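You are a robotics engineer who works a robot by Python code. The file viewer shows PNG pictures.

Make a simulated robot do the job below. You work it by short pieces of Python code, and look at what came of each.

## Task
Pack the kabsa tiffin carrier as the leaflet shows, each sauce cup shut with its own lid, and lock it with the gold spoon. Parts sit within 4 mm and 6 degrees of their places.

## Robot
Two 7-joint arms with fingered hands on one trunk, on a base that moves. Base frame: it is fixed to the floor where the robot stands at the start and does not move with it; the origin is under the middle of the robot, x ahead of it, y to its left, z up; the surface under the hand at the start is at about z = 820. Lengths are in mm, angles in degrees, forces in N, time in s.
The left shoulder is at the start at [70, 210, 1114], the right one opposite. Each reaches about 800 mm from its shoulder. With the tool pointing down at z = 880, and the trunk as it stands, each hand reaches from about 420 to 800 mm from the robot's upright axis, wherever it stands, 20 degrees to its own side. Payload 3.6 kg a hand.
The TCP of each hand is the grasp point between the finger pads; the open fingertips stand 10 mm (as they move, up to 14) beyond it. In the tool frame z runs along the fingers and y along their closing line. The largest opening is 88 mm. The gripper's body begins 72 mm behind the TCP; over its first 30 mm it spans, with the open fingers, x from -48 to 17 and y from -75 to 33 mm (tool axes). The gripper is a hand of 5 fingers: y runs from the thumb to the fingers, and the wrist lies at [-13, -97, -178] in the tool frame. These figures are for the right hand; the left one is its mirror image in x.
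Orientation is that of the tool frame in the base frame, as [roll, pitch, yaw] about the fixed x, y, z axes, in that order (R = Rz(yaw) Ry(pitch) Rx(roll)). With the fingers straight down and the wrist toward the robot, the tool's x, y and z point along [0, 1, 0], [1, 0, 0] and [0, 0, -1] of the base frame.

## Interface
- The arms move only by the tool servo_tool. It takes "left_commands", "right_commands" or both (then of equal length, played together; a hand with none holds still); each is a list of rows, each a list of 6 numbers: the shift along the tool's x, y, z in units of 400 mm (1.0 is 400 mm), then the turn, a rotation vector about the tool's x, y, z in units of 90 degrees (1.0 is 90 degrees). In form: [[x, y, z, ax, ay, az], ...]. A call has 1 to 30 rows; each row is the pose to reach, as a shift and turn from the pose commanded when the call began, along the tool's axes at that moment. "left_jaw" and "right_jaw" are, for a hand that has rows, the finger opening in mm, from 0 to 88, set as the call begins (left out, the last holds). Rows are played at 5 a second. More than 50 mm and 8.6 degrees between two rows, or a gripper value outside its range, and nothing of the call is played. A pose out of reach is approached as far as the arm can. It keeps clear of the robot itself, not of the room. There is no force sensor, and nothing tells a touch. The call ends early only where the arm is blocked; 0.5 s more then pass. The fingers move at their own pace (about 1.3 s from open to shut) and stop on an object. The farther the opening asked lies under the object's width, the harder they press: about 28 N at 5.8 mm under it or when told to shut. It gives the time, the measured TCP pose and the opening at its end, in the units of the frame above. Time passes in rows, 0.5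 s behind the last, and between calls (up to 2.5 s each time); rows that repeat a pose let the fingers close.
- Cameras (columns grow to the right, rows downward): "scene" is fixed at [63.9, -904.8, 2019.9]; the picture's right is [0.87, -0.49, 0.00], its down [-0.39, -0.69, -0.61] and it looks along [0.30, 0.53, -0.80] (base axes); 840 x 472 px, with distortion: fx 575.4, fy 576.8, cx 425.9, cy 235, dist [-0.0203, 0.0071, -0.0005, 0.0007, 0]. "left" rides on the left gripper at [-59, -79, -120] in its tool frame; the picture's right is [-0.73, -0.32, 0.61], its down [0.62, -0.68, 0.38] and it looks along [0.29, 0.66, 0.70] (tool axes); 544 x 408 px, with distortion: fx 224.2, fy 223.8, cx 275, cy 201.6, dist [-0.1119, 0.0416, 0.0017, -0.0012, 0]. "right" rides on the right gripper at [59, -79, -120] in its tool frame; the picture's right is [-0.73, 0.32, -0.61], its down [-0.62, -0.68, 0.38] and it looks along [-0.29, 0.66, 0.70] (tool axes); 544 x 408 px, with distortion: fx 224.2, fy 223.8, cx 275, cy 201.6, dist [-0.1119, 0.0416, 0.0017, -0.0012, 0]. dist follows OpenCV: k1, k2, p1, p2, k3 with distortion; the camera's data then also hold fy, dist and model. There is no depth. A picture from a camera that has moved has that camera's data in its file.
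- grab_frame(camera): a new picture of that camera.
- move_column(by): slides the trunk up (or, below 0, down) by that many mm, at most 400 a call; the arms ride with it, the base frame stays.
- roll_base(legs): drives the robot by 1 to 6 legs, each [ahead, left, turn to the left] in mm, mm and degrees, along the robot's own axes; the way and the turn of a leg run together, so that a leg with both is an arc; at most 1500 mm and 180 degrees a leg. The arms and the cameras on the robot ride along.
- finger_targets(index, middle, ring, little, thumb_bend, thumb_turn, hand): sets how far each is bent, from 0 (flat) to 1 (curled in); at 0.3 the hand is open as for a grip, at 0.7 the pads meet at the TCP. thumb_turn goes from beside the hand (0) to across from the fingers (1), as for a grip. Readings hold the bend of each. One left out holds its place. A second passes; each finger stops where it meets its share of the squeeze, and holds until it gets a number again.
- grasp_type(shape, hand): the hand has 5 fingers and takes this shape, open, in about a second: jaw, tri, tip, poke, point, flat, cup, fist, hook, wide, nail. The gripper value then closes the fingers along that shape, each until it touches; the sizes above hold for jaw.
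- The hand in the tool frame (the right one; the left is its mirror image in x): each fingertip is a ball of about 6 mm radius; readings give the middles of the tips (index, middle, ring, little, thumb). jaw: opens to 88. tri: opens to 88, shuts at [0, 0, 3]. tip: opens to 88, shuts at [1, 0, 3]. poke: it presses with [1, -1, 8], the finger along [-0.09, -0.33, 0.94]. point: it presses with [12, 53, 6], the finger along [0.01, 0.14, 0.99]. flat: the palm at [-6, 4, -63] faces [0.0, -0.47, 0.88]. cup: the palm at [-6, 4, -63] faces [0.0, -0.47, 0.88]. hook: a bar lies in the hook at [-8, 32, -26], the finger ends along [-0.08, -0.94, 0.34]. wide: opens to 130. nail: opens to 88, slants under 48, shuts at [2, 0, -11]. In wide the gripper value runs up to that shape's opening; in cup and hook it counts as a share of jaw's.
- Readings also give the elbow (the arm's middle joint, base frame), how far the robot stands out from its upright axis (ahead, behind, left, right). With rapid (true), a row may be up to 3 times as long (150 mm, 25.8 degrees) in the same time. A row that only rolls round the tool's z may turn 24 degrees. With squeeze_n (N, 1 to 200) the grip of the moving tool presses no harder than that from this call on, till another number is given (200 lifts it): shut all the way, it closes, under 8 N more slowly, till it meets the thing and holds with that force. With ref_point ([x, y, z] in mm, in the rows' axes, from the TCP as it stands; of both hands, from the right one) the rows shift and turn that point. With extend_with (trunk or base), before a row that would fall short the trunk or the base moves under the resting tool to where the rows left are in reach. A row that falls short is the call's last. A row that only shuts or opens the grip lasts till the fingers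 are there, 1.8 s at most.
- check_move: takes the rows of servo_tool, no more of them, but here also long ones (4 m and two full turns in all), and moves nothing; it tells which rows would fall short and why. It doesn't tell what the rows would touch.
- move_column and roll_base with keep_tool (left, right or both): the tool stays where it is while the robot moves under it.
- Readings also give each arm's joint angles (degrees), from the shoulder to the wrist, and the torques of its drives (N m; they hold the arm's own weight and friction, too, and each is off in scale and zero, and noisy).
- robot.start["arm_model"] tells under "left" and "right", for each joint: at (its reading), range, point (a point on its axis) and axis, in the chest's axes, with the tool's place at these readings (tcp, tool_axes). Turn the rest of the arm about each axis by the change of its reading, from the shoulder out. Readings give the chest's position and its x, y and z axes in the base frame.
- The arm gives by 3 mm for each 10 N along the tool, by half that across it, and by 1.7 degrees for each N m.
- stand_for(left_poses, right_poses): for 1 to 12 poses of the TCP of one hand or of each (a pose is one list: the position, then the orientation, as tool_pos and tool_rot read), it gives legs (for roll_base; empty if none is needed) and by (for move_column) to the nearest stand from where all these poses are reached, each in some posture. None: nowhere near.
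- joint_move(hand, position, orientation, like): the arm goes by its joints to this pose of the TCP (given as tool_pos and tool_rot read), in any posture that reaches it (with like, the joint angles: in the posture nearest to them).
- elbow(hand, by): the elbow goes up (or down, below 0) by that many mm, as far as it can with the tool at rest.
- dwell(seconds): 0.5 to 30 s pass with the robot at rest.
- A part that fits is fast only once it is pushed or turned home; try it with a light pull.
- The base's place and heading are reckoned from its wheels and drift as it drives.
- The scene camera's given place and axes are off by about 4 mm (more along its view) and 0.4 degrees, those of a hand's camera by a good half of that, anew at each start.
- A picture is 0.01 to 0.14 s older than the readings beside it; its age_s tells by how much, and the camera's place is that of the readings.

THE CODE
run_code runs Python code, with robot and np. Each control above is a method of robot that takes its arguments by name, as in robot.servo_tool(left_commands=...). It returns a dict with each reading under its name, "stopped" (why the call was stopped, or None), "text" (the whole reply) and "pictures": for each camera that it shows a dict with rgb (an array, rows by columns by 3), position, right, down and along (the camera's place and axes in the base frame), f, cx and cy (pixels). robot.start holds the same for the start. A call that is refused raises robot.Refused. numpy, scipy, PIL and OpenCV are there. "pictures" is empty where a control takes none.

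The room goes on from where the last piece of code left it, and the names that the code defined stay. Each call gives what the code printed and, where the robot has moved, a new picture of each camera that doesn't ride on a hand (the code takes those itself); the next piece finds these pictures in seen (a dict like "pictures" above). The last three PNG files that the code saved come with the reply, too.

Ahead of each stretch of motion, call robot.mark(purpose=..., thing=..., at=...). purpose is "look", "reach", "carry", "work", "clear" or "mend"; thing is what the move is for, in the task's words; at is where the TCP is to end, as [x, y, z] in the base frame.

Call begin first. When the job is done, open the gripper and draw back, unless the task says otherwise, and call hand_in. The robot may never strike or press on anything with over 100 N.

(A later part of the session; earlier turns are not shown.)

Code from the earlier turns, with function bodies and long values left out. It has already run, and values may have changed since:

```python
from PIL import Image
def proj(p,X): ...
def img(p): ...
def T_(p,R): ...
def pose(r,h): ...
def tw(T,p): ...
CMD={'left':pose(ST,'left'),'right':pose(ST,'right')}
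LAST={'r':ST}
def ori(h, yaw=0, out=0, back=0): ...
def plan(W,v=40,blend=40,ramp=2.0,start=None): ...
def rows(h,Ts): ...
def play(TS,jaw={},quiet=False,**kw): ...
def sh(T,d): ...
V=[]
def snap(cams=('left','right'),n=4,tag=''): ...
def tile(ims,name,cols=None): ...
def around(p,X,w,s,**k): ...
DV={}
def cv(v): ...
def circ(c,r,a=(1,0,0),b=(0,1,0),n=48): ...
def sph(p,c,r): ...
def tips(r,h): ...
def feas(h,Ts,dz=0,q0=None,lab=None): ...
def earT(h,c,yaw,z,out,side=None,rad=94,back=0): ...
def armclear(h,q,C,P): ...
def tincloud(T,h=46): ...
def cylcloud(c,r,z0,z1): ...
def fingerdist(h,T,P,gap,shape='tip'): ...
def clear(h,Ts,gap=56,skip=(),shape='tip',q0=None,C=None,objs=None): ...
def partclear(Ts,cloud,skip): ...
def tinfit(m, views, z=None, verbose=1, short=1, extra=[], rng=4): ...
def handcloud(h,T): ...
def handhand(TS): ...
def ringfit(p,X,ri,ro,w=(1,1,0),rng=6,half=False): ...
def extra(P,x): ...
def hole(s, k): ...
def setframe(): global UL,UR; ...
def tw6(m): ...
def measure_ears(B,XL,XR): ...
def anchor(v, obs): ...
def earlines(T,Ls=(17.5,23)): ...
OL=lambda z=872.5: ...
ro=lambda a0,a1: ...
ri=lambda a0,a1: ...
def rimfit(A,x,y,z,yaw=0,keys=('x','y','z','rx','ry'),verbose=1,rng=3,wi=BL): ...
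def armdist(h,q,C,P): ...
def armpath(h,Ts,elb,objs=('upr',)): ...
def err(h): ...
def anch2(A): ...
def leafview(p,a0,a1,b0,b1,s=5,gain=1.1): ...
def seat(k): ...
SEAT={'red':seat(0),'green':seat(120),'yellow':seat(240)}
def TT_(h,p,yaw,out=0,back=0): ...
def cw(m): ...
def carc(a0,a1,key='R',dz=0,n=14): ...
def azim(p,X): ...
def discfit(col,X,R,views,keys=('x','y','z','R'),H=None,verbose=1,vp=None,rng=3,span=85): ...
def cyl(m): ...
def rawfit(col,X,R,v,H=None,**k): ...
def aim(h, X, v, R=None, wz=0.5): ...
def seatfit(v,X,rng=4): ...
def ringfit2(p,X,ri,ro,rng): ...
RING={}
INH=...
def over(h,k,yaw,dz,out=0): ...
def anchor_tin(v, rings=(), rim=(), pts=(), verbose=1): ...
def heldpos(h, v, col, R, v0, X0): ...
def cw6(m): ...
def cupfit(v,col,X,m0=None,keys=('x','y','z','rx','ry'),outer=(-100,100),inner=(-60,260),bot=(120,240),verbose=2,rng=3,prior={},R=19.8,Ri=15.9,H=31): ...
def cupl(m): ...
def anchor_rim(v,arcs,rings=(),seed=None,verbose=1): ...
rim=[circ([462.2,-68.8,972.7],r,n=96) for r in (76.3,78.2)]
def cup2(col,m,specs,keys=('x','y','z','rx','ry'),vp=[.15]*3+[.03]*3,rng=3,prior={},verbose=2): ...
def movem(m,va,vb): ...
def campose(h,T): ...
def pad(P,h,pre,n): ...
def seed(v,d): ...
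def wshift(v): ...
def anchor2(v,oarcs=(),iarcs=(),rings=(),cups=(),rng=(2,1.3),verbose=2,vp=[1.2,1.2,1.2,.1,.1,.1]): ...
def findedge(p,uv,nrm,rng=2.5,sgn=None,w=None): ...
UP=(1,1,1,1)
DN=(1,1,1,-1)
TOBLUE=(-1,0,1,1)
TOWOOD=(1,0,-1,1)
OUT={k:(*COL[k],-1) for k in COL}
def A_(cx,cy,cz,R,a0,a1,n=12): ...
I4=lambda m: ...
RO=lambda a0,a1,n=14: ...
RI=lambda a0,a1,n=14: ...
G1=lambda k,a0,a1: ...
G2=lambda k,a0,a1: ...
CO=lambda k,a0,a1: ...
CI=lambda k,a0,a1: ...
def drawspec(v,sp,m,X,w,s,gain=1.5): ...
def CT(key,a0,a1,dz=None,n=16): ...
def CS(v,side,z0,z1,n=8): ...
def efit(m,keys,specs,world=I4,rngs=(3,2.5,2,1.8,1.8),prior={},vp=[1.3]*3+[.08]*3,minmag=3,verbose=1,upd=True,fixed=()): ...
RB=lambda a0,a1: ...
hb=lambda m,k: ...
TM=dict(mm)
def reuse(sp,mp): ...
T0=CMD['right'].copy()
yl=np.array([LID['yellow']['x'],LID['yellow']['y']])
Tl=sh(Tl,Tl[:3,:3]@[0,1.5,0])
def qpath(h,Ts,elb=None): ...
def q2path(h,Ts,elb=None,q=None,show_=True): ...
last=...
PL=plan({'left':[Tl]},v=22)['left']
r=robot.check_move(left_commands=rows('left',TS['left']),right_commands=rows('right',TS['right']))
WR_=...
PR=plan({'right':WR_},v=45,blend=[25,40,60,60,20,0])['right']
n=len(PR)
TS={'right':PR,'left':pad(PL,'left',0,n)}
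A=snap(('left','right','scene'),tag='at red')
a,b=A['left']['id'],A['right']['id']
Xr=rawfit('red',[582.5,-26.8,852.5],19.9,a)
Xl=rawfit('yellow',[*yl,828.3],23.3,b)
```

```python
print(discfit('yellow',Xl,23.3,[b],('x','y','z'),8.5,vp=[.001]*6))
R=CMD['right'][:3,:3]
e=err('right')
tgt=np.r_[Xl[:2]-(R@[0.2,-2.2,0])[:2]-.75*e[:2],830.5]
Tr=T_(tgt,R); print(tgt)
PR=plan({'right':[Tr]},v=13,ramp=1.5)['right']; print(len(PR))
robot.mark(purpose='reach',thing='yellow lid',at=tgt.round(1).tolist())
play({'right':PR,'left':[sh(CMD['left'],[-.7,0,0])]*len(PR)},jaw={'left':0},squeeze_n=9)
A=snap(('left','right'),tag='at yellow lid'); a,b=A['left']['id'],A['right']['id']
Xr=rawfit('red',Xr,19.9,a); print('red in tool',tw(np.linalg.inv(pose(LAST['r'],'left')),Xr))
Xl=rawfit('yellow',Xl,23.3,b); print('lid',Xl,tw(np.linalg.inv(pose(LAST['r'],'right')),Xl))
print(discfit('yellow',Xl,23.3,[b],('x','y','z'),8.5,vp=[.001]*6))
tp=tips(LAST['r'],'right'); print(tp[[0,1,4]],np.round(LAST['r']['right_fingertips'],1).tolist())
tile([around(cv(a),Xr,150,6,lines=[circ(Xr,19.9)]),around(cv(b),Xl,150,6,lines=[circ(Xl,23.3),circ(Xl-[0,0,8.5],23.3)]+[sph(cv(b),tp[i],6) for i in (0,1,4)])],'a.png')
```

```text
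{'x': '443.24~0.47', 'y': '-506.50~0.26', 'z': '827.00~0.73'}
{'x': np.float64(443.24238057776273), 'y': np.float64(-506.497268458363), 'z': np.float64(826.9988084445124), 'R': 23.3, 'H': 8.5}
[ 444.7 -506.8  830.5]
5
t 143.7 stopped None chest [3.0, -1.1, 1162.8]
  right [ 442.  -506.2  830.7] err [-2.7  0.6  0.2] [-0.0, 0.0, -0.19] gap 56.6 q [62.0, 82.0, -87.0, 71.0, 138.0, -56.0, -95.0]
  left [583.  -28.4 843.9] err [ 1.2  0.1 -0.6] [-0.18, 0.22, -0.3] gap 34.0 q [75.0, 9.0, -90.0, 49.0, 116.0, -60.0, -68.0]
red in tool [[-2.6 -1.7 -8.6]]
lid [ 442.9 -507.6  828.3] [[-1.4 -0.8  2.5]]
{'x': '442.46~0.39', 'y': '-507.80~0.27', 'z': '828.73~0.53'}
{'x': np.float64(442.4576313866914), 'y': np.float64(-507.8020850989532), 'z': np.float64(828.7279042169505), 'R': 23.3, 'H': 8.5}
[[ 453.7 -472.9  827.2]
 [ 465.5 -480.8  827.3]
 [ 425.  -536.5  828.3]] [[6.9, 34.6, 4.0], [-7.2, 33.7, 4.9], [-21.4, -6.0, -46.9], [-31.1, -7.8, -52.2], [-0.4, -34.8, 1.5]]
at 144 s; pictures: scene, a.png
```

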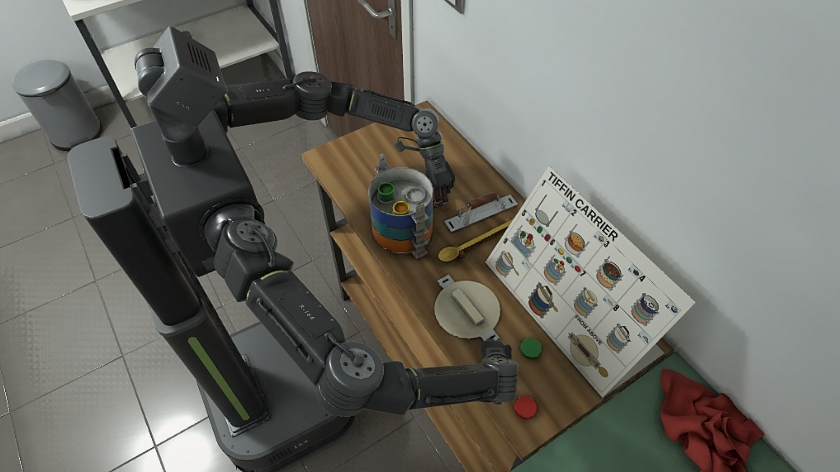

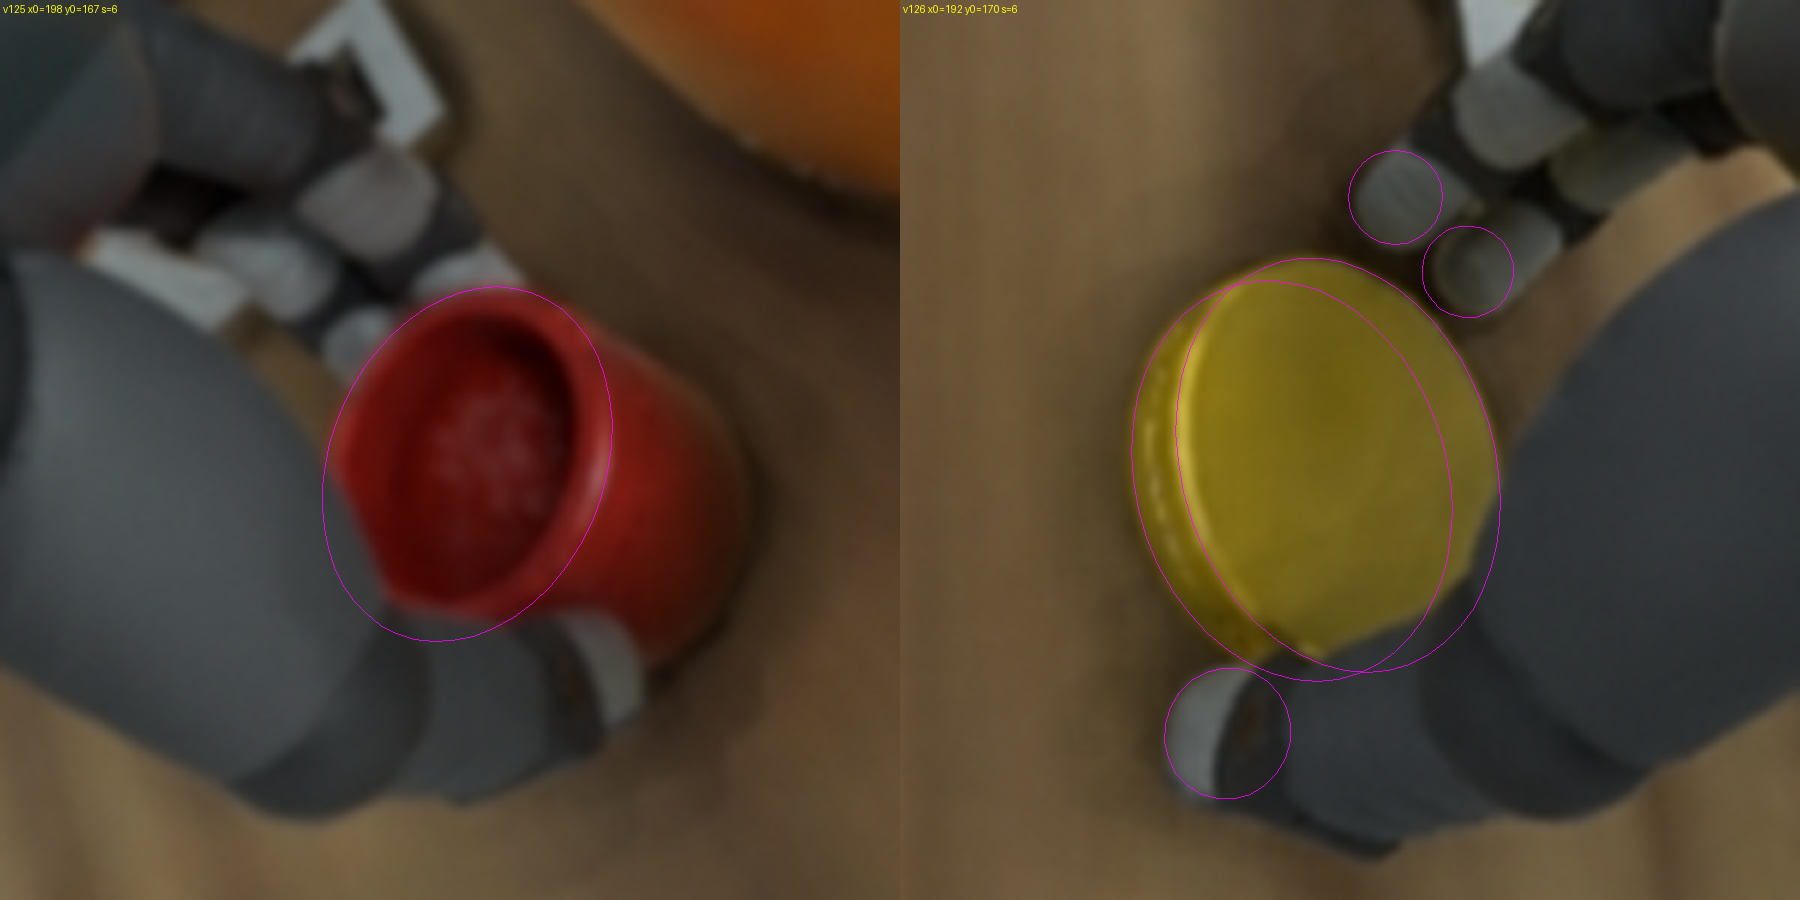

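```python
INH['left']=np.r_[tw(np.linalg.inv(pose(LAST['r'],'left')),Xr)[0],1]; vred=a; X0r=Xr.copy()
Tr2=T_(CMD['right'][:3,3]+R@[-.8,0,0]+[0,0,-2.3],ori('right',60,-4,2.3))
Tl0=CMD['left'].copy()
robot.mark(purpose='carry',thing='red sauce cup',at=sh(Tl0,[0,0,40])[:3,3].round(1).tolist())
play({'right':[Tr2]})
print(tips(LAST['r'],'right')[[0,1,4]])
play({'right':[Tr2]*3,'left':[sh(Tl0,[0,0,z]) for z in (4,14,24)]},jaw={'right':0},squeeze_n=11)
A=snap(('left','right'),tag='grip yellow lid'); a,b=A['left']['id'],A['right']['id']
Xl=rawfit('yellow',Xl,23.3,b); print('lid',Xl,tw(np.linalg.inv(pose(LAST['r'],'right')),Xl))
print(discfit('yellow',Xl,23.3,[b],('x','y','z'),8.5,vp=[.001]*6))
tp=tips(LAST['r'],'right'); print(tp[[0,1,4]],np.round(LAST['r']['right_fingertips'],1).tolist())
Xr2=tw(pose(LAST['r'],'left'),INH['left'][:3])[0]
tile([around(cv(a),Xr2,150,6,lines=[circ(Xr2,19.9)]),around(cv(b),Xl,150,6,lines=[circ(Xl,23.3),circ(Xl-[0,0,8.5],23.3)]+[sph(cv(b),tp[i],6) for i in (0,1,4)])],'a.png')
```

```text
t 144.5 stopped None chest [2.2, -0.4, 1161.6]
  right [ 442.8 -507.8  830.4] err [-2.6 -0.6  2.1] [-0.54, 0.08, -0.28] gap 55.5 q [62.0, 81.0, -87.0, 70.0, 139.0, -56.0, -96.0]
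[[ 454.6 -474.5  827. ]
 [ 466.4 -482.4  827.1]
 [ 425.7 -538.1  827.8]]
t 145.7 stopped None chest [2.1, -0.5, 1161.5]
  right [ 442.9 -507.9  830.4] err [-2.5 -0.7  2.1] [-0.52, 0.3, -0.38] gap 39.0 q [62.0, 81.0, -87.0, 70.0, 139.0, -56.0, -96.0]
  left [582.6 -27.2 869.7] err [0.8 1.3 1.2] [-0.18, 0.22, -0.3] gap 31.9 q [78.0, 11.0, -90.0, 52.0, 115.0, -61.0, -65.0]
lid [ 440.1 -511.6  828.3] [[ 0.6 -4.7  1.9]]
{'x': '439.73~0.44', 'y': '-511.53~0.34', 'z': '828.52~0.62'}
{'x': np.float64(439.7256750102739), 'y': np.float64(-511.52800468438835), 'z': np.float64(828.5150890075615), 'R': 23.3, 'H': 8.5}
[[ 447.5 -486.1  826.1]
 [ 459.3 -494.   827.7]
 [ 425.1 -537.9  827.5]] [[7.4, 21.0, 4.4], [-6.9, 20.2, 3.8], [-21.4, -6.0, -46.9], [-31.1, -7.8, -52.2], [0.3, -35.0, 1.8]]
at 146 s; pictures: scene, a.png
```

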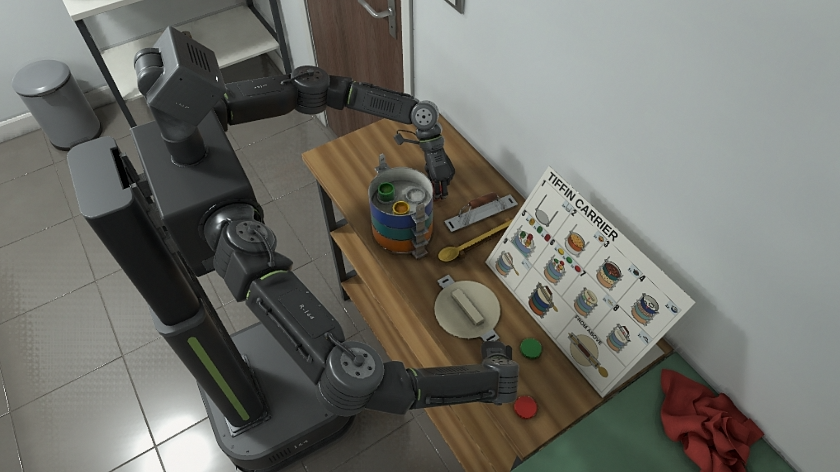

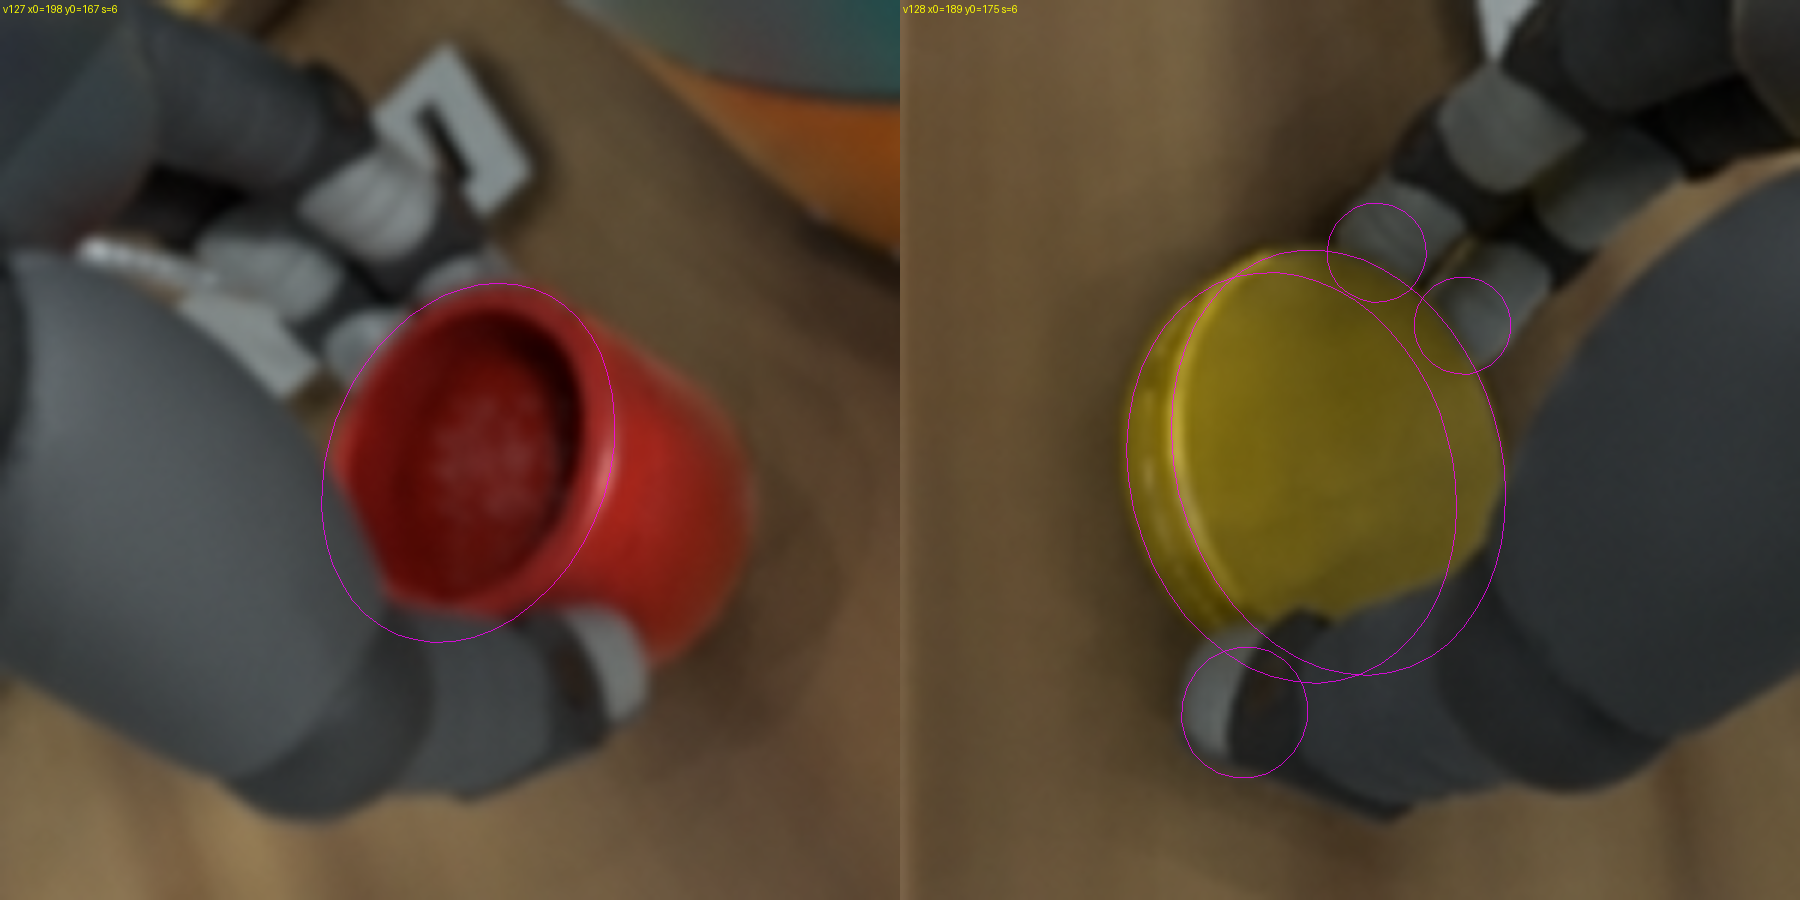

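```python
vlid=b; Xl0=Xl.copy()
Tr3=sh(CMD['right'],[0,0,35]); Tl1=sh(Tl0,[0,0,110])
TS={'right':[sh(CMD['right'],[0,0,z]) for z in (4,12,24,35)],'left':[sh(Tl0,[0,0,z]) for z in (38,62,90,110)]}
play(TS)
A=snap(('left','right'),tag='lift yellow lid'); a,b=A['left']['id'],A['right']['id']
def lidfit(v,col,m0,keys=('x','y','z','rx','ry'),top=(-75,95),bot=(110,200),prior={},verbose=2,extra=[],fixed=None,vp=[.01]*6):
    X=[m0['x'],m0['y'],m0['z']]; az=azim(cv(v),X)
    sp=[(v,carc(az+top[0],az+top[1],n=20),OUT[col],.25),(v,carc(az+bot[0],az+bot[1],'Rb',dz='H'),OUT[col],.3)]+extra
    return efit(m0,keys,sp,cw6,prior=prior,verbose=verbose,fixed=[s[0] for s in sp] if fixed is None else fixed,vp=vp),sp
def lidl(m): return [tw(cw6(m),circ([0,0,0],m['R'])),tw(cw6(m),circ([0,0,-m['H']],m['Rb']))]
ml0=dict(x=Xl0[0],y=Xl0[1],z=828.3,rx=0,ry=0,R=23.3,Rb=23.3,H=8.5)
for v in (123,126,128):
    X=rawfit('yellow',Xl0 if v==128 else [442.5,-507.3,828.3],23.3,v)
    ml,_=lidfit(v,'yellow',dict(ml0,x=X[0],y=X[1]),keys=('x','y','R','H'),top=(-55,95),bot=(110,200))
ml0=ml
ml1,_=lidfit(b,'yellow',movem(ml0,vlid,b),top=(-55,95)); print(movem(ml0,vlid,b))
print(np.round(LAST['r']['right_fingertips'],1).tolist())
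X=np.array([ml1['x'],ml1['y'],ml1['z']])
tile([around(cv(vlid),Xl0,110,8,lines=lidl(ml0),gain=1.8),around(cv(b),X,110,8,lines=lidl(ml1),gain=1.8)],'a.png')
```

```text
t 147.0 stopped None chest [3.9, -1.7, 1160.8]
  right [ 444.2 -505.4  861. ] err [-1.2  1.8 -2.3] [-0.18, 0.1, -0.35] gap 37.5 q [65.0, 84.0, -85.0, 73.0, 136.0, -59.0, -91.0]
  left [583.8 -26.8 954.7] err [2.  1.7 0.2] [-0.1, 0.01, -0.2] gap 31.9 q [86.0, 14.0, -89.0, 59.0, 117.0, -66.0, -57.0]
{'x': '442.40~0.49', 'y': '-507.18~0.40', 'R': '23.31~0.45', 'H': '8.05~1.12'}
0:v123:20:0.01 1:v123:14:0.11
{'x': '443.15~0.41', 'y': '-507.41~0.39', 'R': '23.12~0.42', 'H': '9.21~0.75'}
0:v126:16:0.00 1:v126:14:0.03
{'x': '440.18~0.47', 'y': '-511.18~0.41', 'R': '22.93~0.47', 'H': '9.23~0.87'}
0:v128:17:0.05 1:v128:14:0.04
{'x': '445.00~1.41', 'y': '-507.28~1.10', 'z': '853.52~2.35', 'rx': '3.08~2.14', 'ry': '-5.44~3.16'}
0:v130:20:-0.06 1:v130:14:-0.01
{'x': np.float64(441.2887993281405), 'y': np.float64(-510.61684654272847), 'z': np.float64(858.568703395523), 'rx': np.float64(0.4104615087266043), 'ry': np.float64(-0.19492263205014396), 'R': np.float64(22.926182700238403), 'Rb': 23.3, 'H': np.float64(9.23013760815337)}
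[[6.7, 21.0, 3.2], [-6.7, 19.9, 3.6], [-20.8, -6.2, -54.0], [-30.7, -5.3, -57.6], [-0.4, -32.3, 1.7]]
at 147 s; pictures: scene, a.png
```

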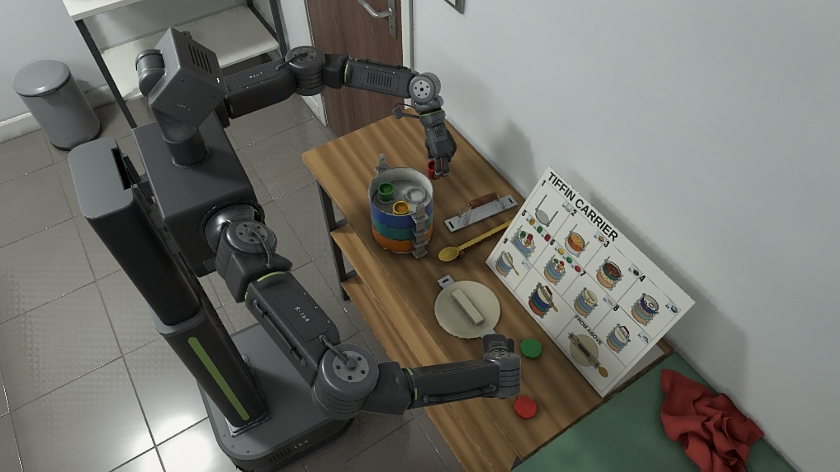

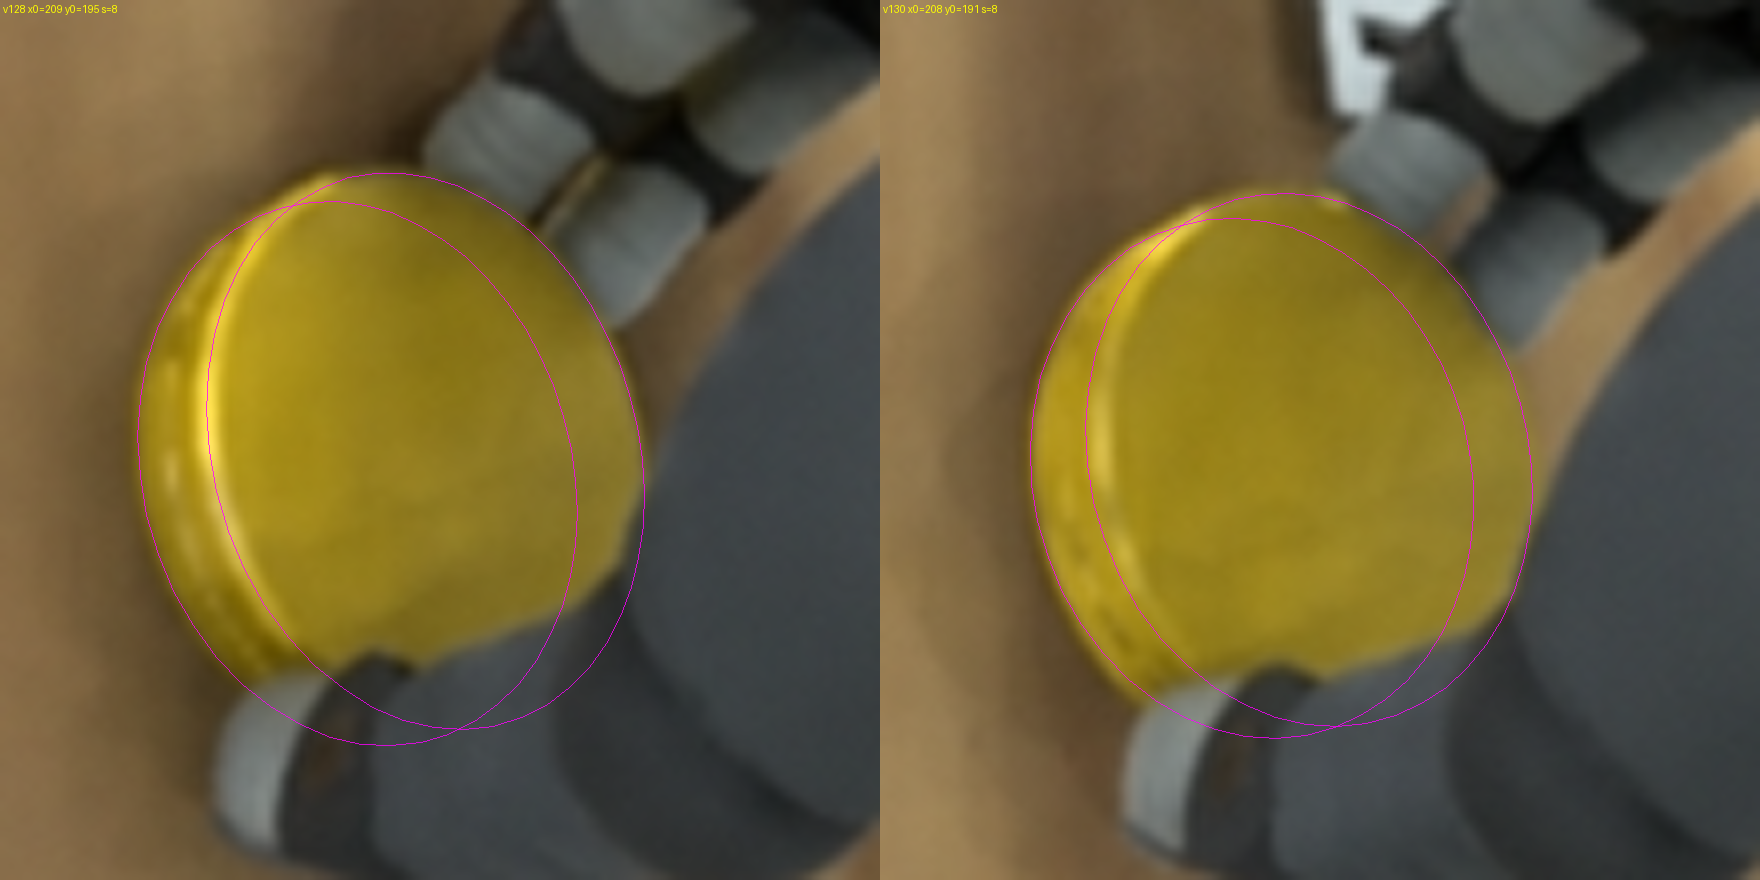

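```python
Tred=over('left','red',-88,10.5); print(Tred[:3,3])
WL=[TT_('left',[578,-30,1015],-94),sh(Tred,[8,3,52]),Tred]
PL=plan({'left':WL},v=28,blend=[25,22,0])['left']
Tw=TT_('right',[480,-275,1030],22,-4,2.3)
PR=plan({'right':[TT_('right',[475,-470,900],58,-4,2.3),TT_('right',[505,-370,985],42,-4,2.3),Tw]},v=40,blend=[30,50,0])['right']
n=max(len(PL),len(PR)); print(len(PL),len(PR))
TS={'left':pad(PL,'left',0,n),'right':pad(PR,'right',0,n)}
handhand(TS); q2path('right',PR); q2path('left',PL)
clear('right',PR,gap=47,shape='tri'); clear('left',PL,gap=40,shape='tri',skip=('red',))
partclear(PL,tw(T_(INH['left'][:3],np.eye(3)),cylcloud([0,0],19.8,0,32.5)),('red',))
armpath('left',PL,1085)
q=campose('right',Tw); print(q['position'],proj(q,SEAT['red']+[0,0,40]),proj(q,SEAT['green']+[0,0,32]),proj(q,SEAT['yellow']+[0,0,32]))
r=robot.check_move(left_commands=rows('left',TS['left']),right_commands=rows('right',TS['right'])); print(r['text'][:100])
```

```text
[506.2 -69.  961.5]
9 10
[423, 401, 370, 326, 277, 231, 195, 170, 149, 143]
83/m21 83/m22 83/m24 84/m27 83/m28 83/m28 82/m27 81/m23 78/m19 77/m17 end [86, 77, -77, 124, 74, -64, 27]
13/m15 14/m14 14/m13 16/m16 18/m20 19/m24 19/m27 19/m29 19/m29 end [91, 19, -95, 85, 108, -52, -28]
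right . . . . . . . . . .
left . . . . . . 10:middle/blue 9:middle/blue 9:middle/blue
28:blue 27:blue 24:blue 18:blue 18:blue 12:blue 12:blue 15:blue 15:blue
left 1085 110 121 136 134 122 110 94 81 76
[ 378.5 -245.  1139.5] [[126.   57.8]] [[-14.7   0.2]] [[ 65.2 100.1]]
every row is in reach
left fingertips at the last pose, as now bent (base frame): [[500.0, -91.0, 95
at 147 s; pictures: scene
```

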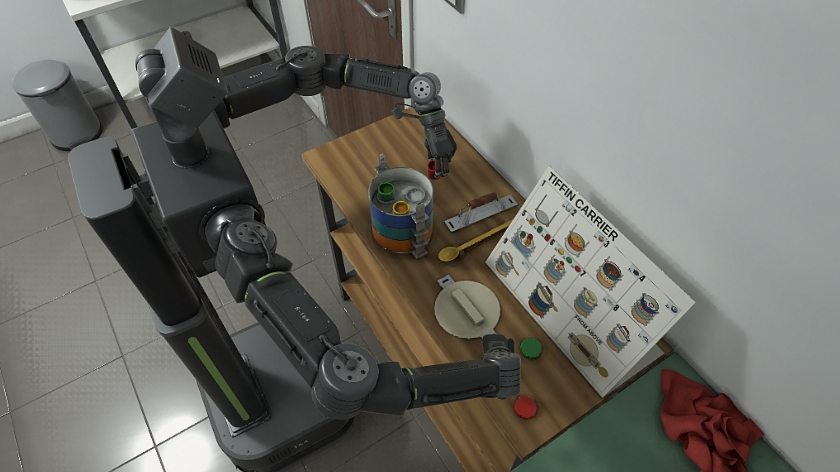

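```python
Tred=sh(over('left','red',-88,11),[-2,.5,0])
PL=plan({'left':[TT_('left',[578,-30,1015],-94),sh(Tred,[8,3,52]),Tred]},v=28,blend=[25,22,0])['left']
Tw=TT_('right',[488,-268,1050],34,-4,2.3)
PR=plan({'right':[TT_('right',[475,-470,900],58,-4,2.3),TT_('right',[505,-370,990],45,-4,2.3),Tw]},v=42,blend=[30,50,0])['right']
n=max(len(PL),len(PR)); TS={'left':pad(PL,'left',0,n),'right':pad(PR,'right',0,n)}
handhand(TS); q2path('right',PR)
robot.mark(purpose='carry',thing='red sauce cup',at=Tred[:3,3].round(1).tolist())
play(TS)
A=snap(('left','right','scene'),tag='red over'); a,b=A['left']['id'],A['right']['id']
Xr=tw(pose(LAST['r'],'left'),INH['left'][:3])[0]
mh=dict(x=Xr[0],y=Xr[1],z=Xr[2],rx=0,ry=0,R=19.9,Ri=16.5,H=31.8)
TM.update(gcx=439.6,gcy=-33.5)
rl=[circ(RING[k],r) for k in RING for r in (21.3,24.4)]
cl=[circ([TM[k+'cx'],TM[k+'cy'],TM['cz']],r) for k in 'yg' for r in (16.5,19.9)]
L=cupl(mh)+rl+rim+cl
around(cv(a),[475,-68,955],290,4,gain=1.6,lines=L).save('a.png')
around(cv(b),[465,-68,960],230,5,gain=1.6,lines=L).save('b.png')
Image.fromarray(np.clip(img(A['left'])*1.3,0,255).astype(np.uint8)).resize((1088,816),Image.BICUBIC).save('c.png')
```

```text
[422, 400, 368, 323, 274, 228, 193, 161, 140, 134]
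83/m21 83/m22 83/m24 83/m25 83/m26 82/m26 81/m25 79/m22 76/m19 76/m18 end [89, 76, -76, 119, 85, -63, 10]
t 150.0 stopped None chest [3.8, -0.8, 1164.6]
  left [505.6 -67.1 963.1] err [1.4 1.4 1.1] [-0.0, 0.1, -0.4] gap 31.8 q [91.0, 20.0, -95.0, 86.0, 108.0, -51.0, -28.0]
  right [ 488.1 -266.8 1048.7] err [ 0.1  1.2 -1.3] [0.13, -0.38, 0.09] gap 37.5 q [86.0, 76.0, -74.0, 120.0, 84.0, -62.0, 10.0]
at 150 s; pictures: scene, a.png, b.png, c.png
```

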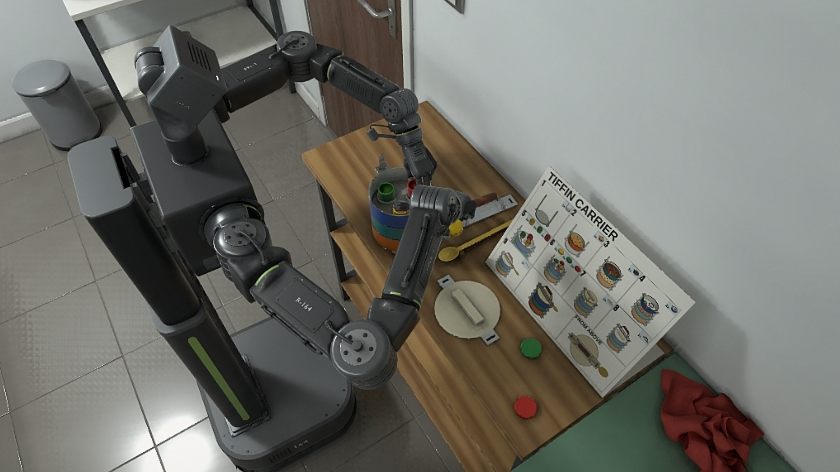

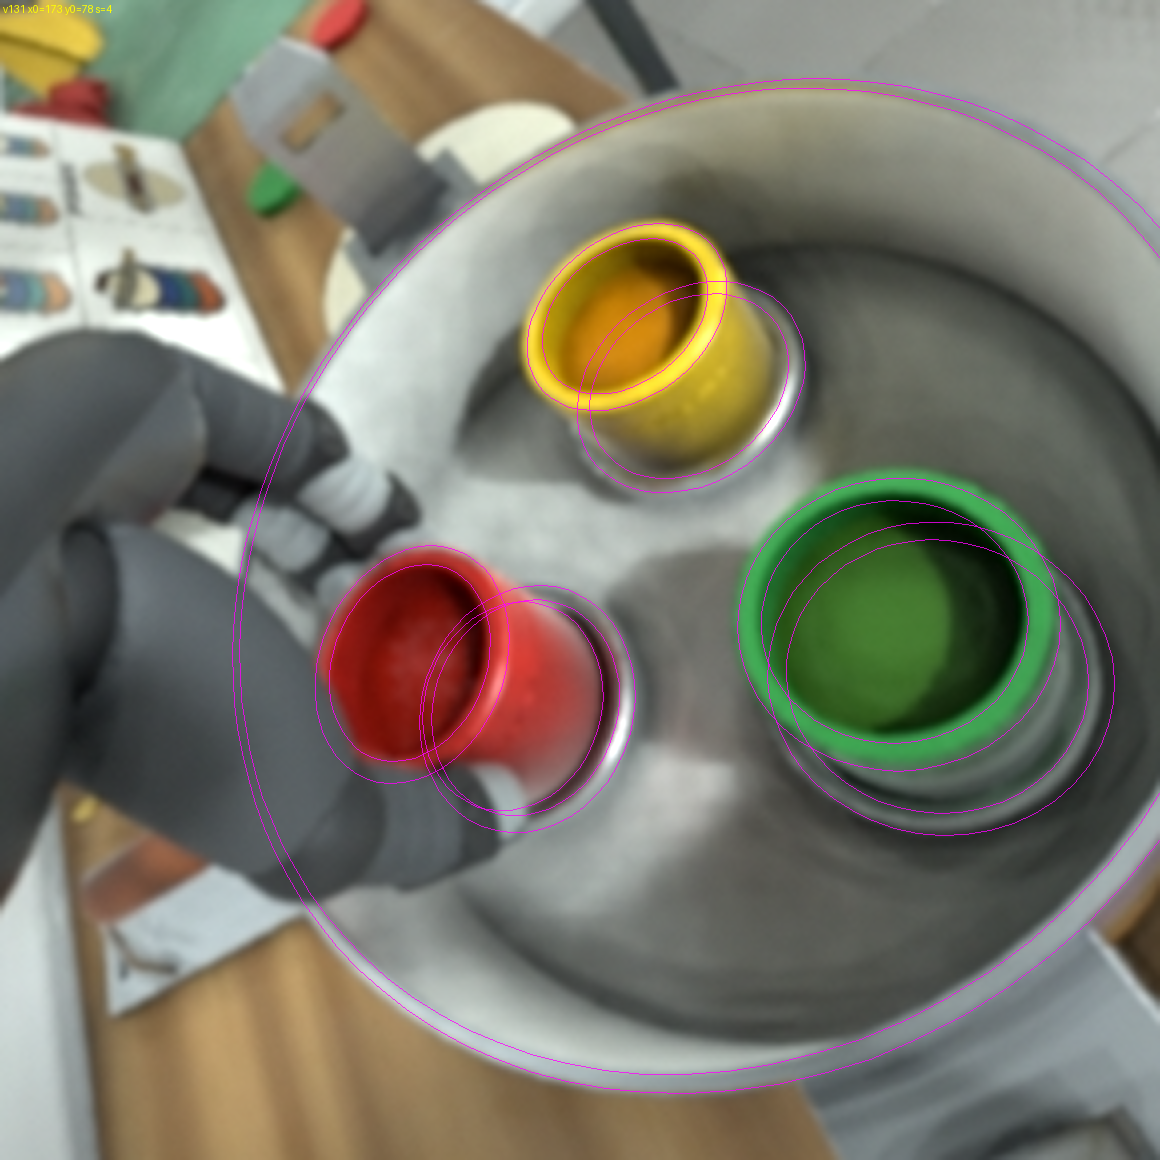

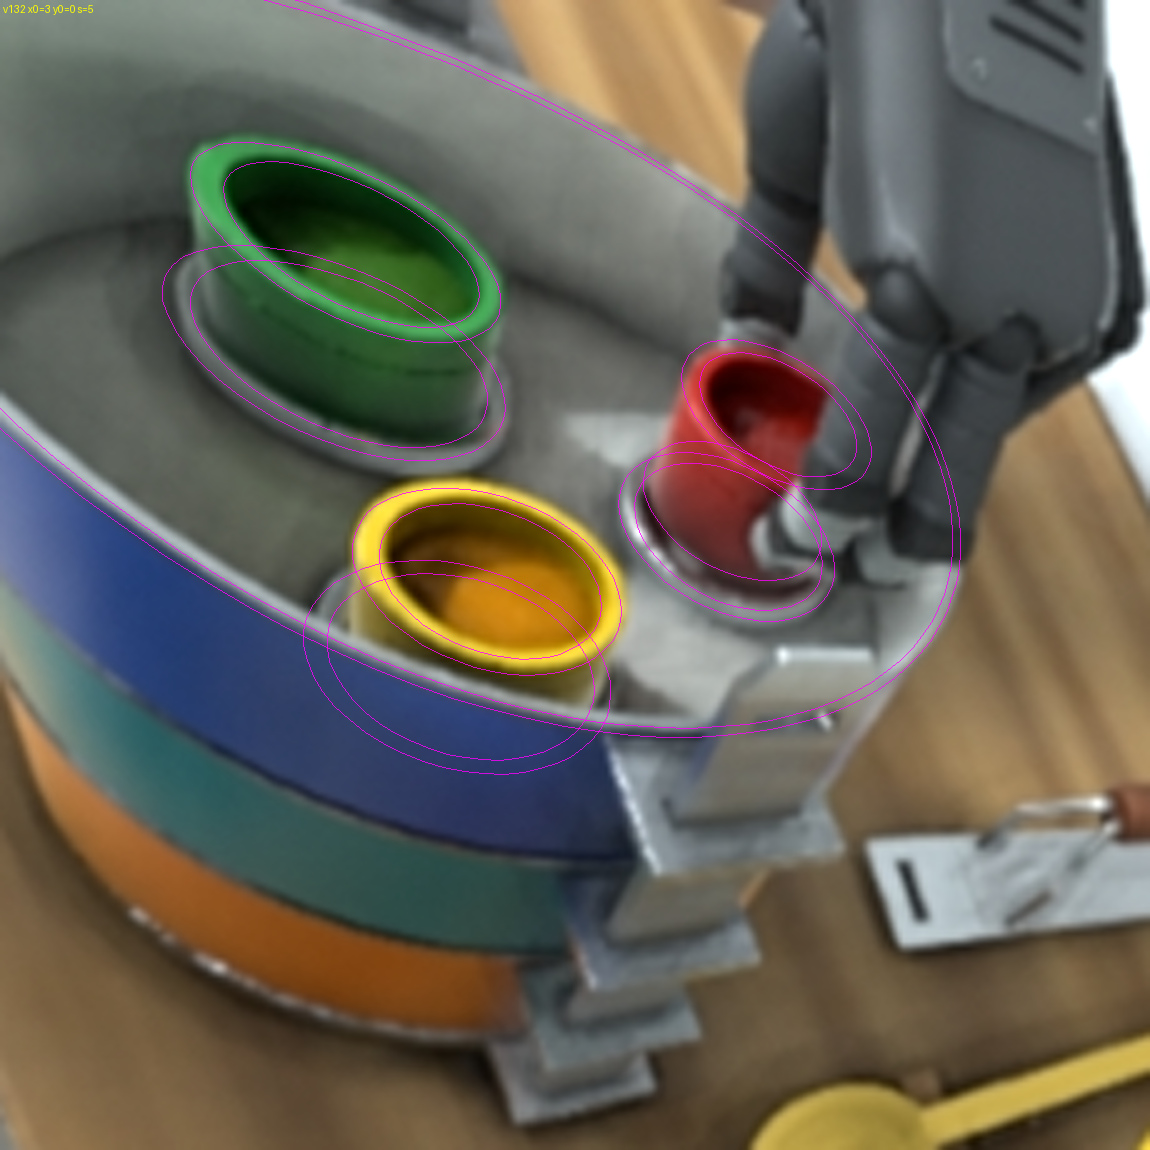

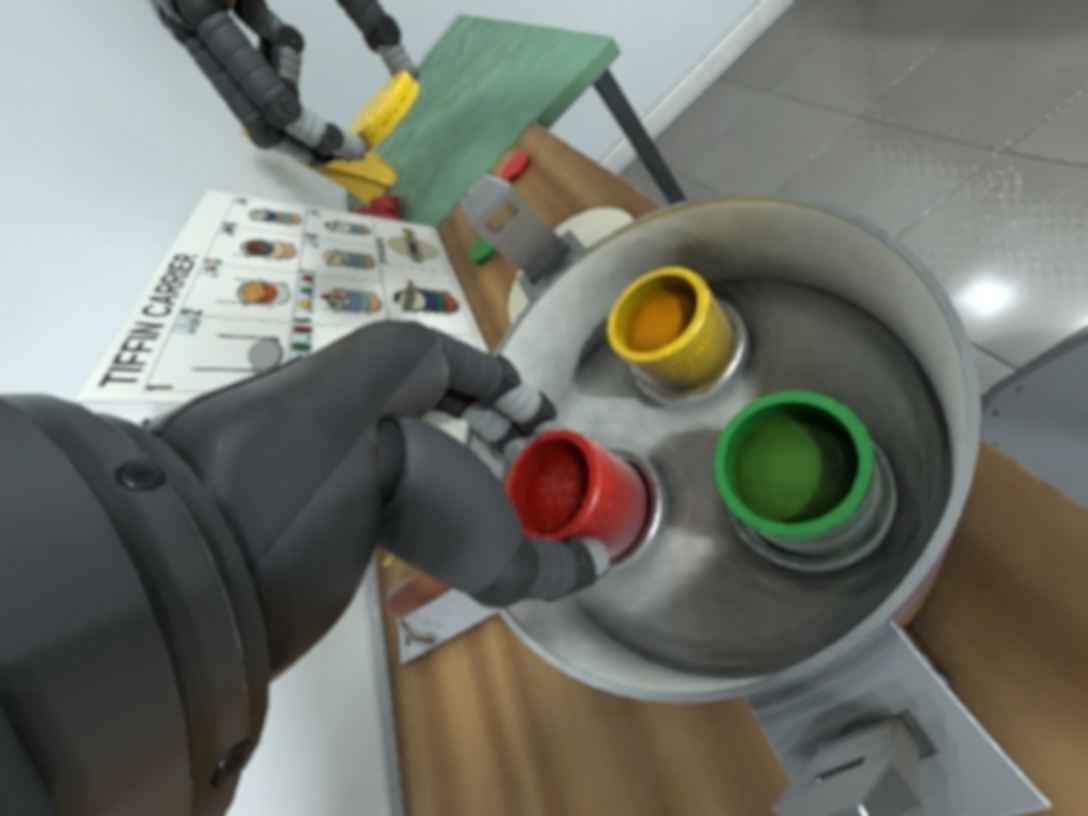

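```python
def CIf(k,a0=0,a1=345): return A_(k+'cx',k+'cy','cz','cRi',a0,a1,24)
def sp_red(a,b,bot=True):
    s=[(a,CO('y',190,360),OUT['yellow'],.25),(a,CIf('y',20,200),UP,.25),(a,CO('g',150,380),OUT['green'],.25),(a,CIf('g'),UP,.25),(a,RO(30,75),TOWOOD,.3),(a,RI(50,150),UP,.4),(a,RO(-70,-45),None,.4),(a,G1('r',110,215),UP,.3),(a,G2('r',200,240),DN,.4),(a,G1('g',30,130),UP,.4),
       (a,CT('cR',-130,-30),OUT['red'],.25),(a,CT('cRi',80,250),UP,.25),(a,CS(a,1,6,26),OUT['red'],.3),
       (b,CO('y',-10,160),OUT['yellow'],.25),(b,CIf('y'),UP,.25),(b,CO('g',0,170),OUT['green'],.25),(b,CIf('g'),UP,.25),(b,RB(205,265),TOBLUE,.3),(b,RO(45,80),TOWOOD,.3),(b,G1('r',150,290),UP,.3),
       (b,CT('cR',70,150),OUT['red'],.25),(b,CT('cRi',90,240),UP,.25),(b,CS(b,-1,4,24),OUT['red'],.3)]
    if bot: s+=[(a,CT('cR',115,200,'H'),DN,.3),(b,CT('cR',165,230,'H'),DN,.4)]
    return s
sp=sp_red(a,b)
pri={'hrx':(0,1.5),'hry':(0,1.5),'gcx':(439.6,.7),'gcy':(-33.5,.7),'ycx':(TM['ycx'],.3),'ycy':(TM['ycy'],.3),'cz':(960,.4),'rrx':(TM['rrx'],.4),'rry':(TM['rry'],.4)}
m1=efit(dict(TM,hx=Xr[0],hy=Xr[1],hz=Xr[2]-1,hrx=0,hry=0),['hx','hy','hz']+list(pri),sp,prior=pri,verbose=2)
print(hb(m1,'r'))
tile([drawspec(v,sp,m1,SEAT['red']+[0,0,25],110,8) for v in (a,b)],'a.png')
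```

```text
{'hx': '503.67~0.17', 'hy': '-66.63~0.16', 'hz': '969.14~0.21', 'hrx': '1.16~0.43', 'hry': '0.18~0.35', 'gcx': '439.06~0.15', 'gcy': '-34.25~0.12', 'ycx': '442.87~0.15', 'ycy': '-105.98~0.15', 'cz': '960.11~0.18', 'rrx': '503.47~0.20', 'rry': '-66.67~0.21'}
0:v131:16:0.05 1:v131:24:0.17 2:v131:16:0.23 3:v131:24:-0.17 4:v131:14:0.08 5:v131:7:0.21 6:v131:10:-0.33 7:v131:12:-0.10 8:v131:1:1.30 9:v131:12:-0.52 10:v131:16:0.10 11:v131:16:-0.04 12:v131:8:0.27 13:v132:16:-0.04 14:v132:24:-0.07 15:v132:16:0.14 16:v132:24:-0.05 17:v132:12:-0.17 18:v132:11:-0.21 19:v132:11:0.00 20:v132:16:-0.01 21:v132:16:-0.06 22:v132:8:0.05 23:v131:16:-0.10 24:v132:11:-0.21
131 [0.02, 0.01, 0.01] [-0.3  0.1 -1.2]
132 [-0.03, -0.03, -0.04] [-0.3 -0.  -1.6]
[ 0.1  0.7 10.6]
at 150 s; pictures: a.png
```

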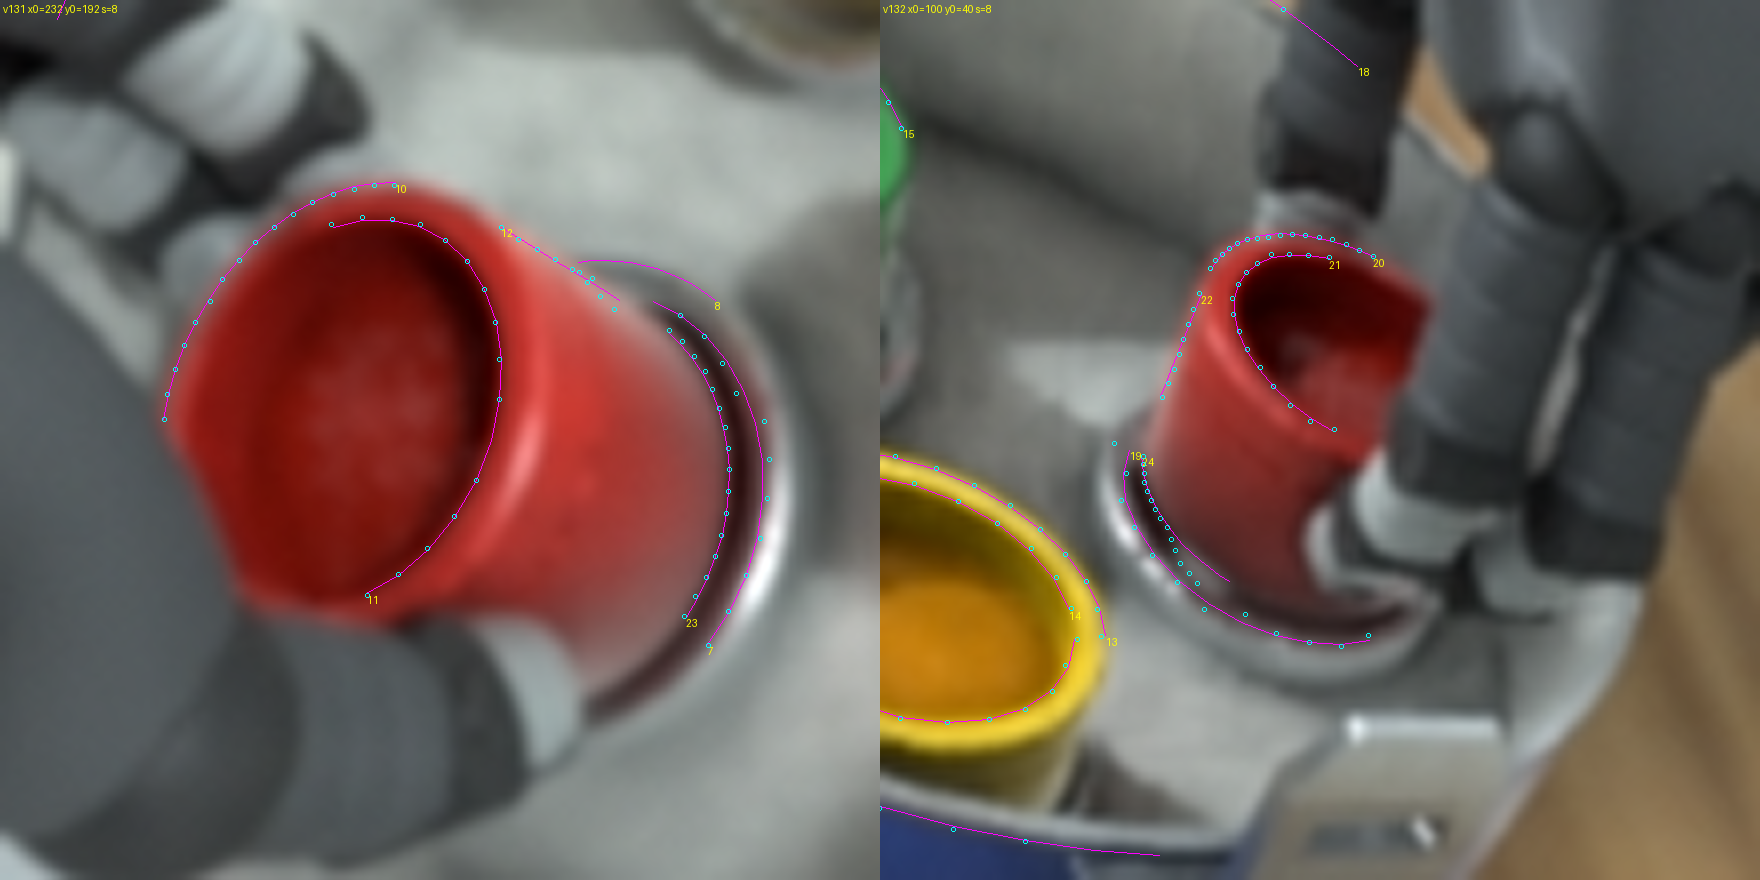

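```python
for k in ('gcx','gcy','ycx','ycy','cz'): TM[k]=m1[k]
TM['rry']=-67.0
T0=CMD['left'].copy(); a0,b0=a,b
play({'left':[sh(T0,[-.3,-1,-1.5]),sh(T0,[-.3,-1,-4]),sh(T0,[-.3,-1,-6.5]),sh(T0,[-.3,-1,-8.8])]})
A=snap(('left','right'),tag='red down'); a,b=A['left']['id'],A['right']['id']
DV[a]=DV[a0].copy(); DV[b]=DV[b0].copy(); sp=sp_red(a,b,False)
m2=efit(dict(TM,hx=m1['hx']-.2,hy=m1['hy']-.8,hz=960.5,hrx=0,hry=0),['hx','hy','hz','hrx','hry'],sp,prior={'hrx':(0,3),'hry':(0,3)},verbose=1)
print(hb(m2,'r'))
tile([drawspec(v,sp,m2,SEAT['red']+[0,0,25],110,8) for v in (a,b)],'a.png')
ml=movem(ml0,vlid,b0); ml.update(R=23.1,Rb=23.3,H=9.0); X=np.array([ml['x'],ml['y'],ml['z']]); print(ml)
tile([around(cv(a0),X,70,12,lines=lidl(ml),gain=1.3),around(cv(b0),X,105,8,lines=lidl(ml),gain=1.3)],'b.png')
```

```text
t 151.3 stopped None chest [3.5, -0.6, 1164.6]
  left [505.3 -69.  954.1] err [1.4 0.5 0.9] [-0.0, 0.1, -0.4] gap 31.8 q [90.0, 19.0, -95.0, 86.0, 107.0, -51.0, -29.0]
{'hx': '504.13~0.12', 'hy': '-67.91~0.14', 'hz': '960.33~0.17', 'hrx': '1.54~0.44', 'hry': '0.73~0.42'}
[ 0.2 -0.   1.8]
{'x': np.float64(482.54757508961256), 'y': np.float64(-269.4476629290389), 'z': np.float64(1045.5259118704305), 'rx': np.float64(0.4542429057132504), 'ry': np.float64(-0.7462112234627877), 'R': 23.1, 'Rb': 23.3, 'H': 9.0}
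at 151 s; pictures: scene, a.png, b.png
```

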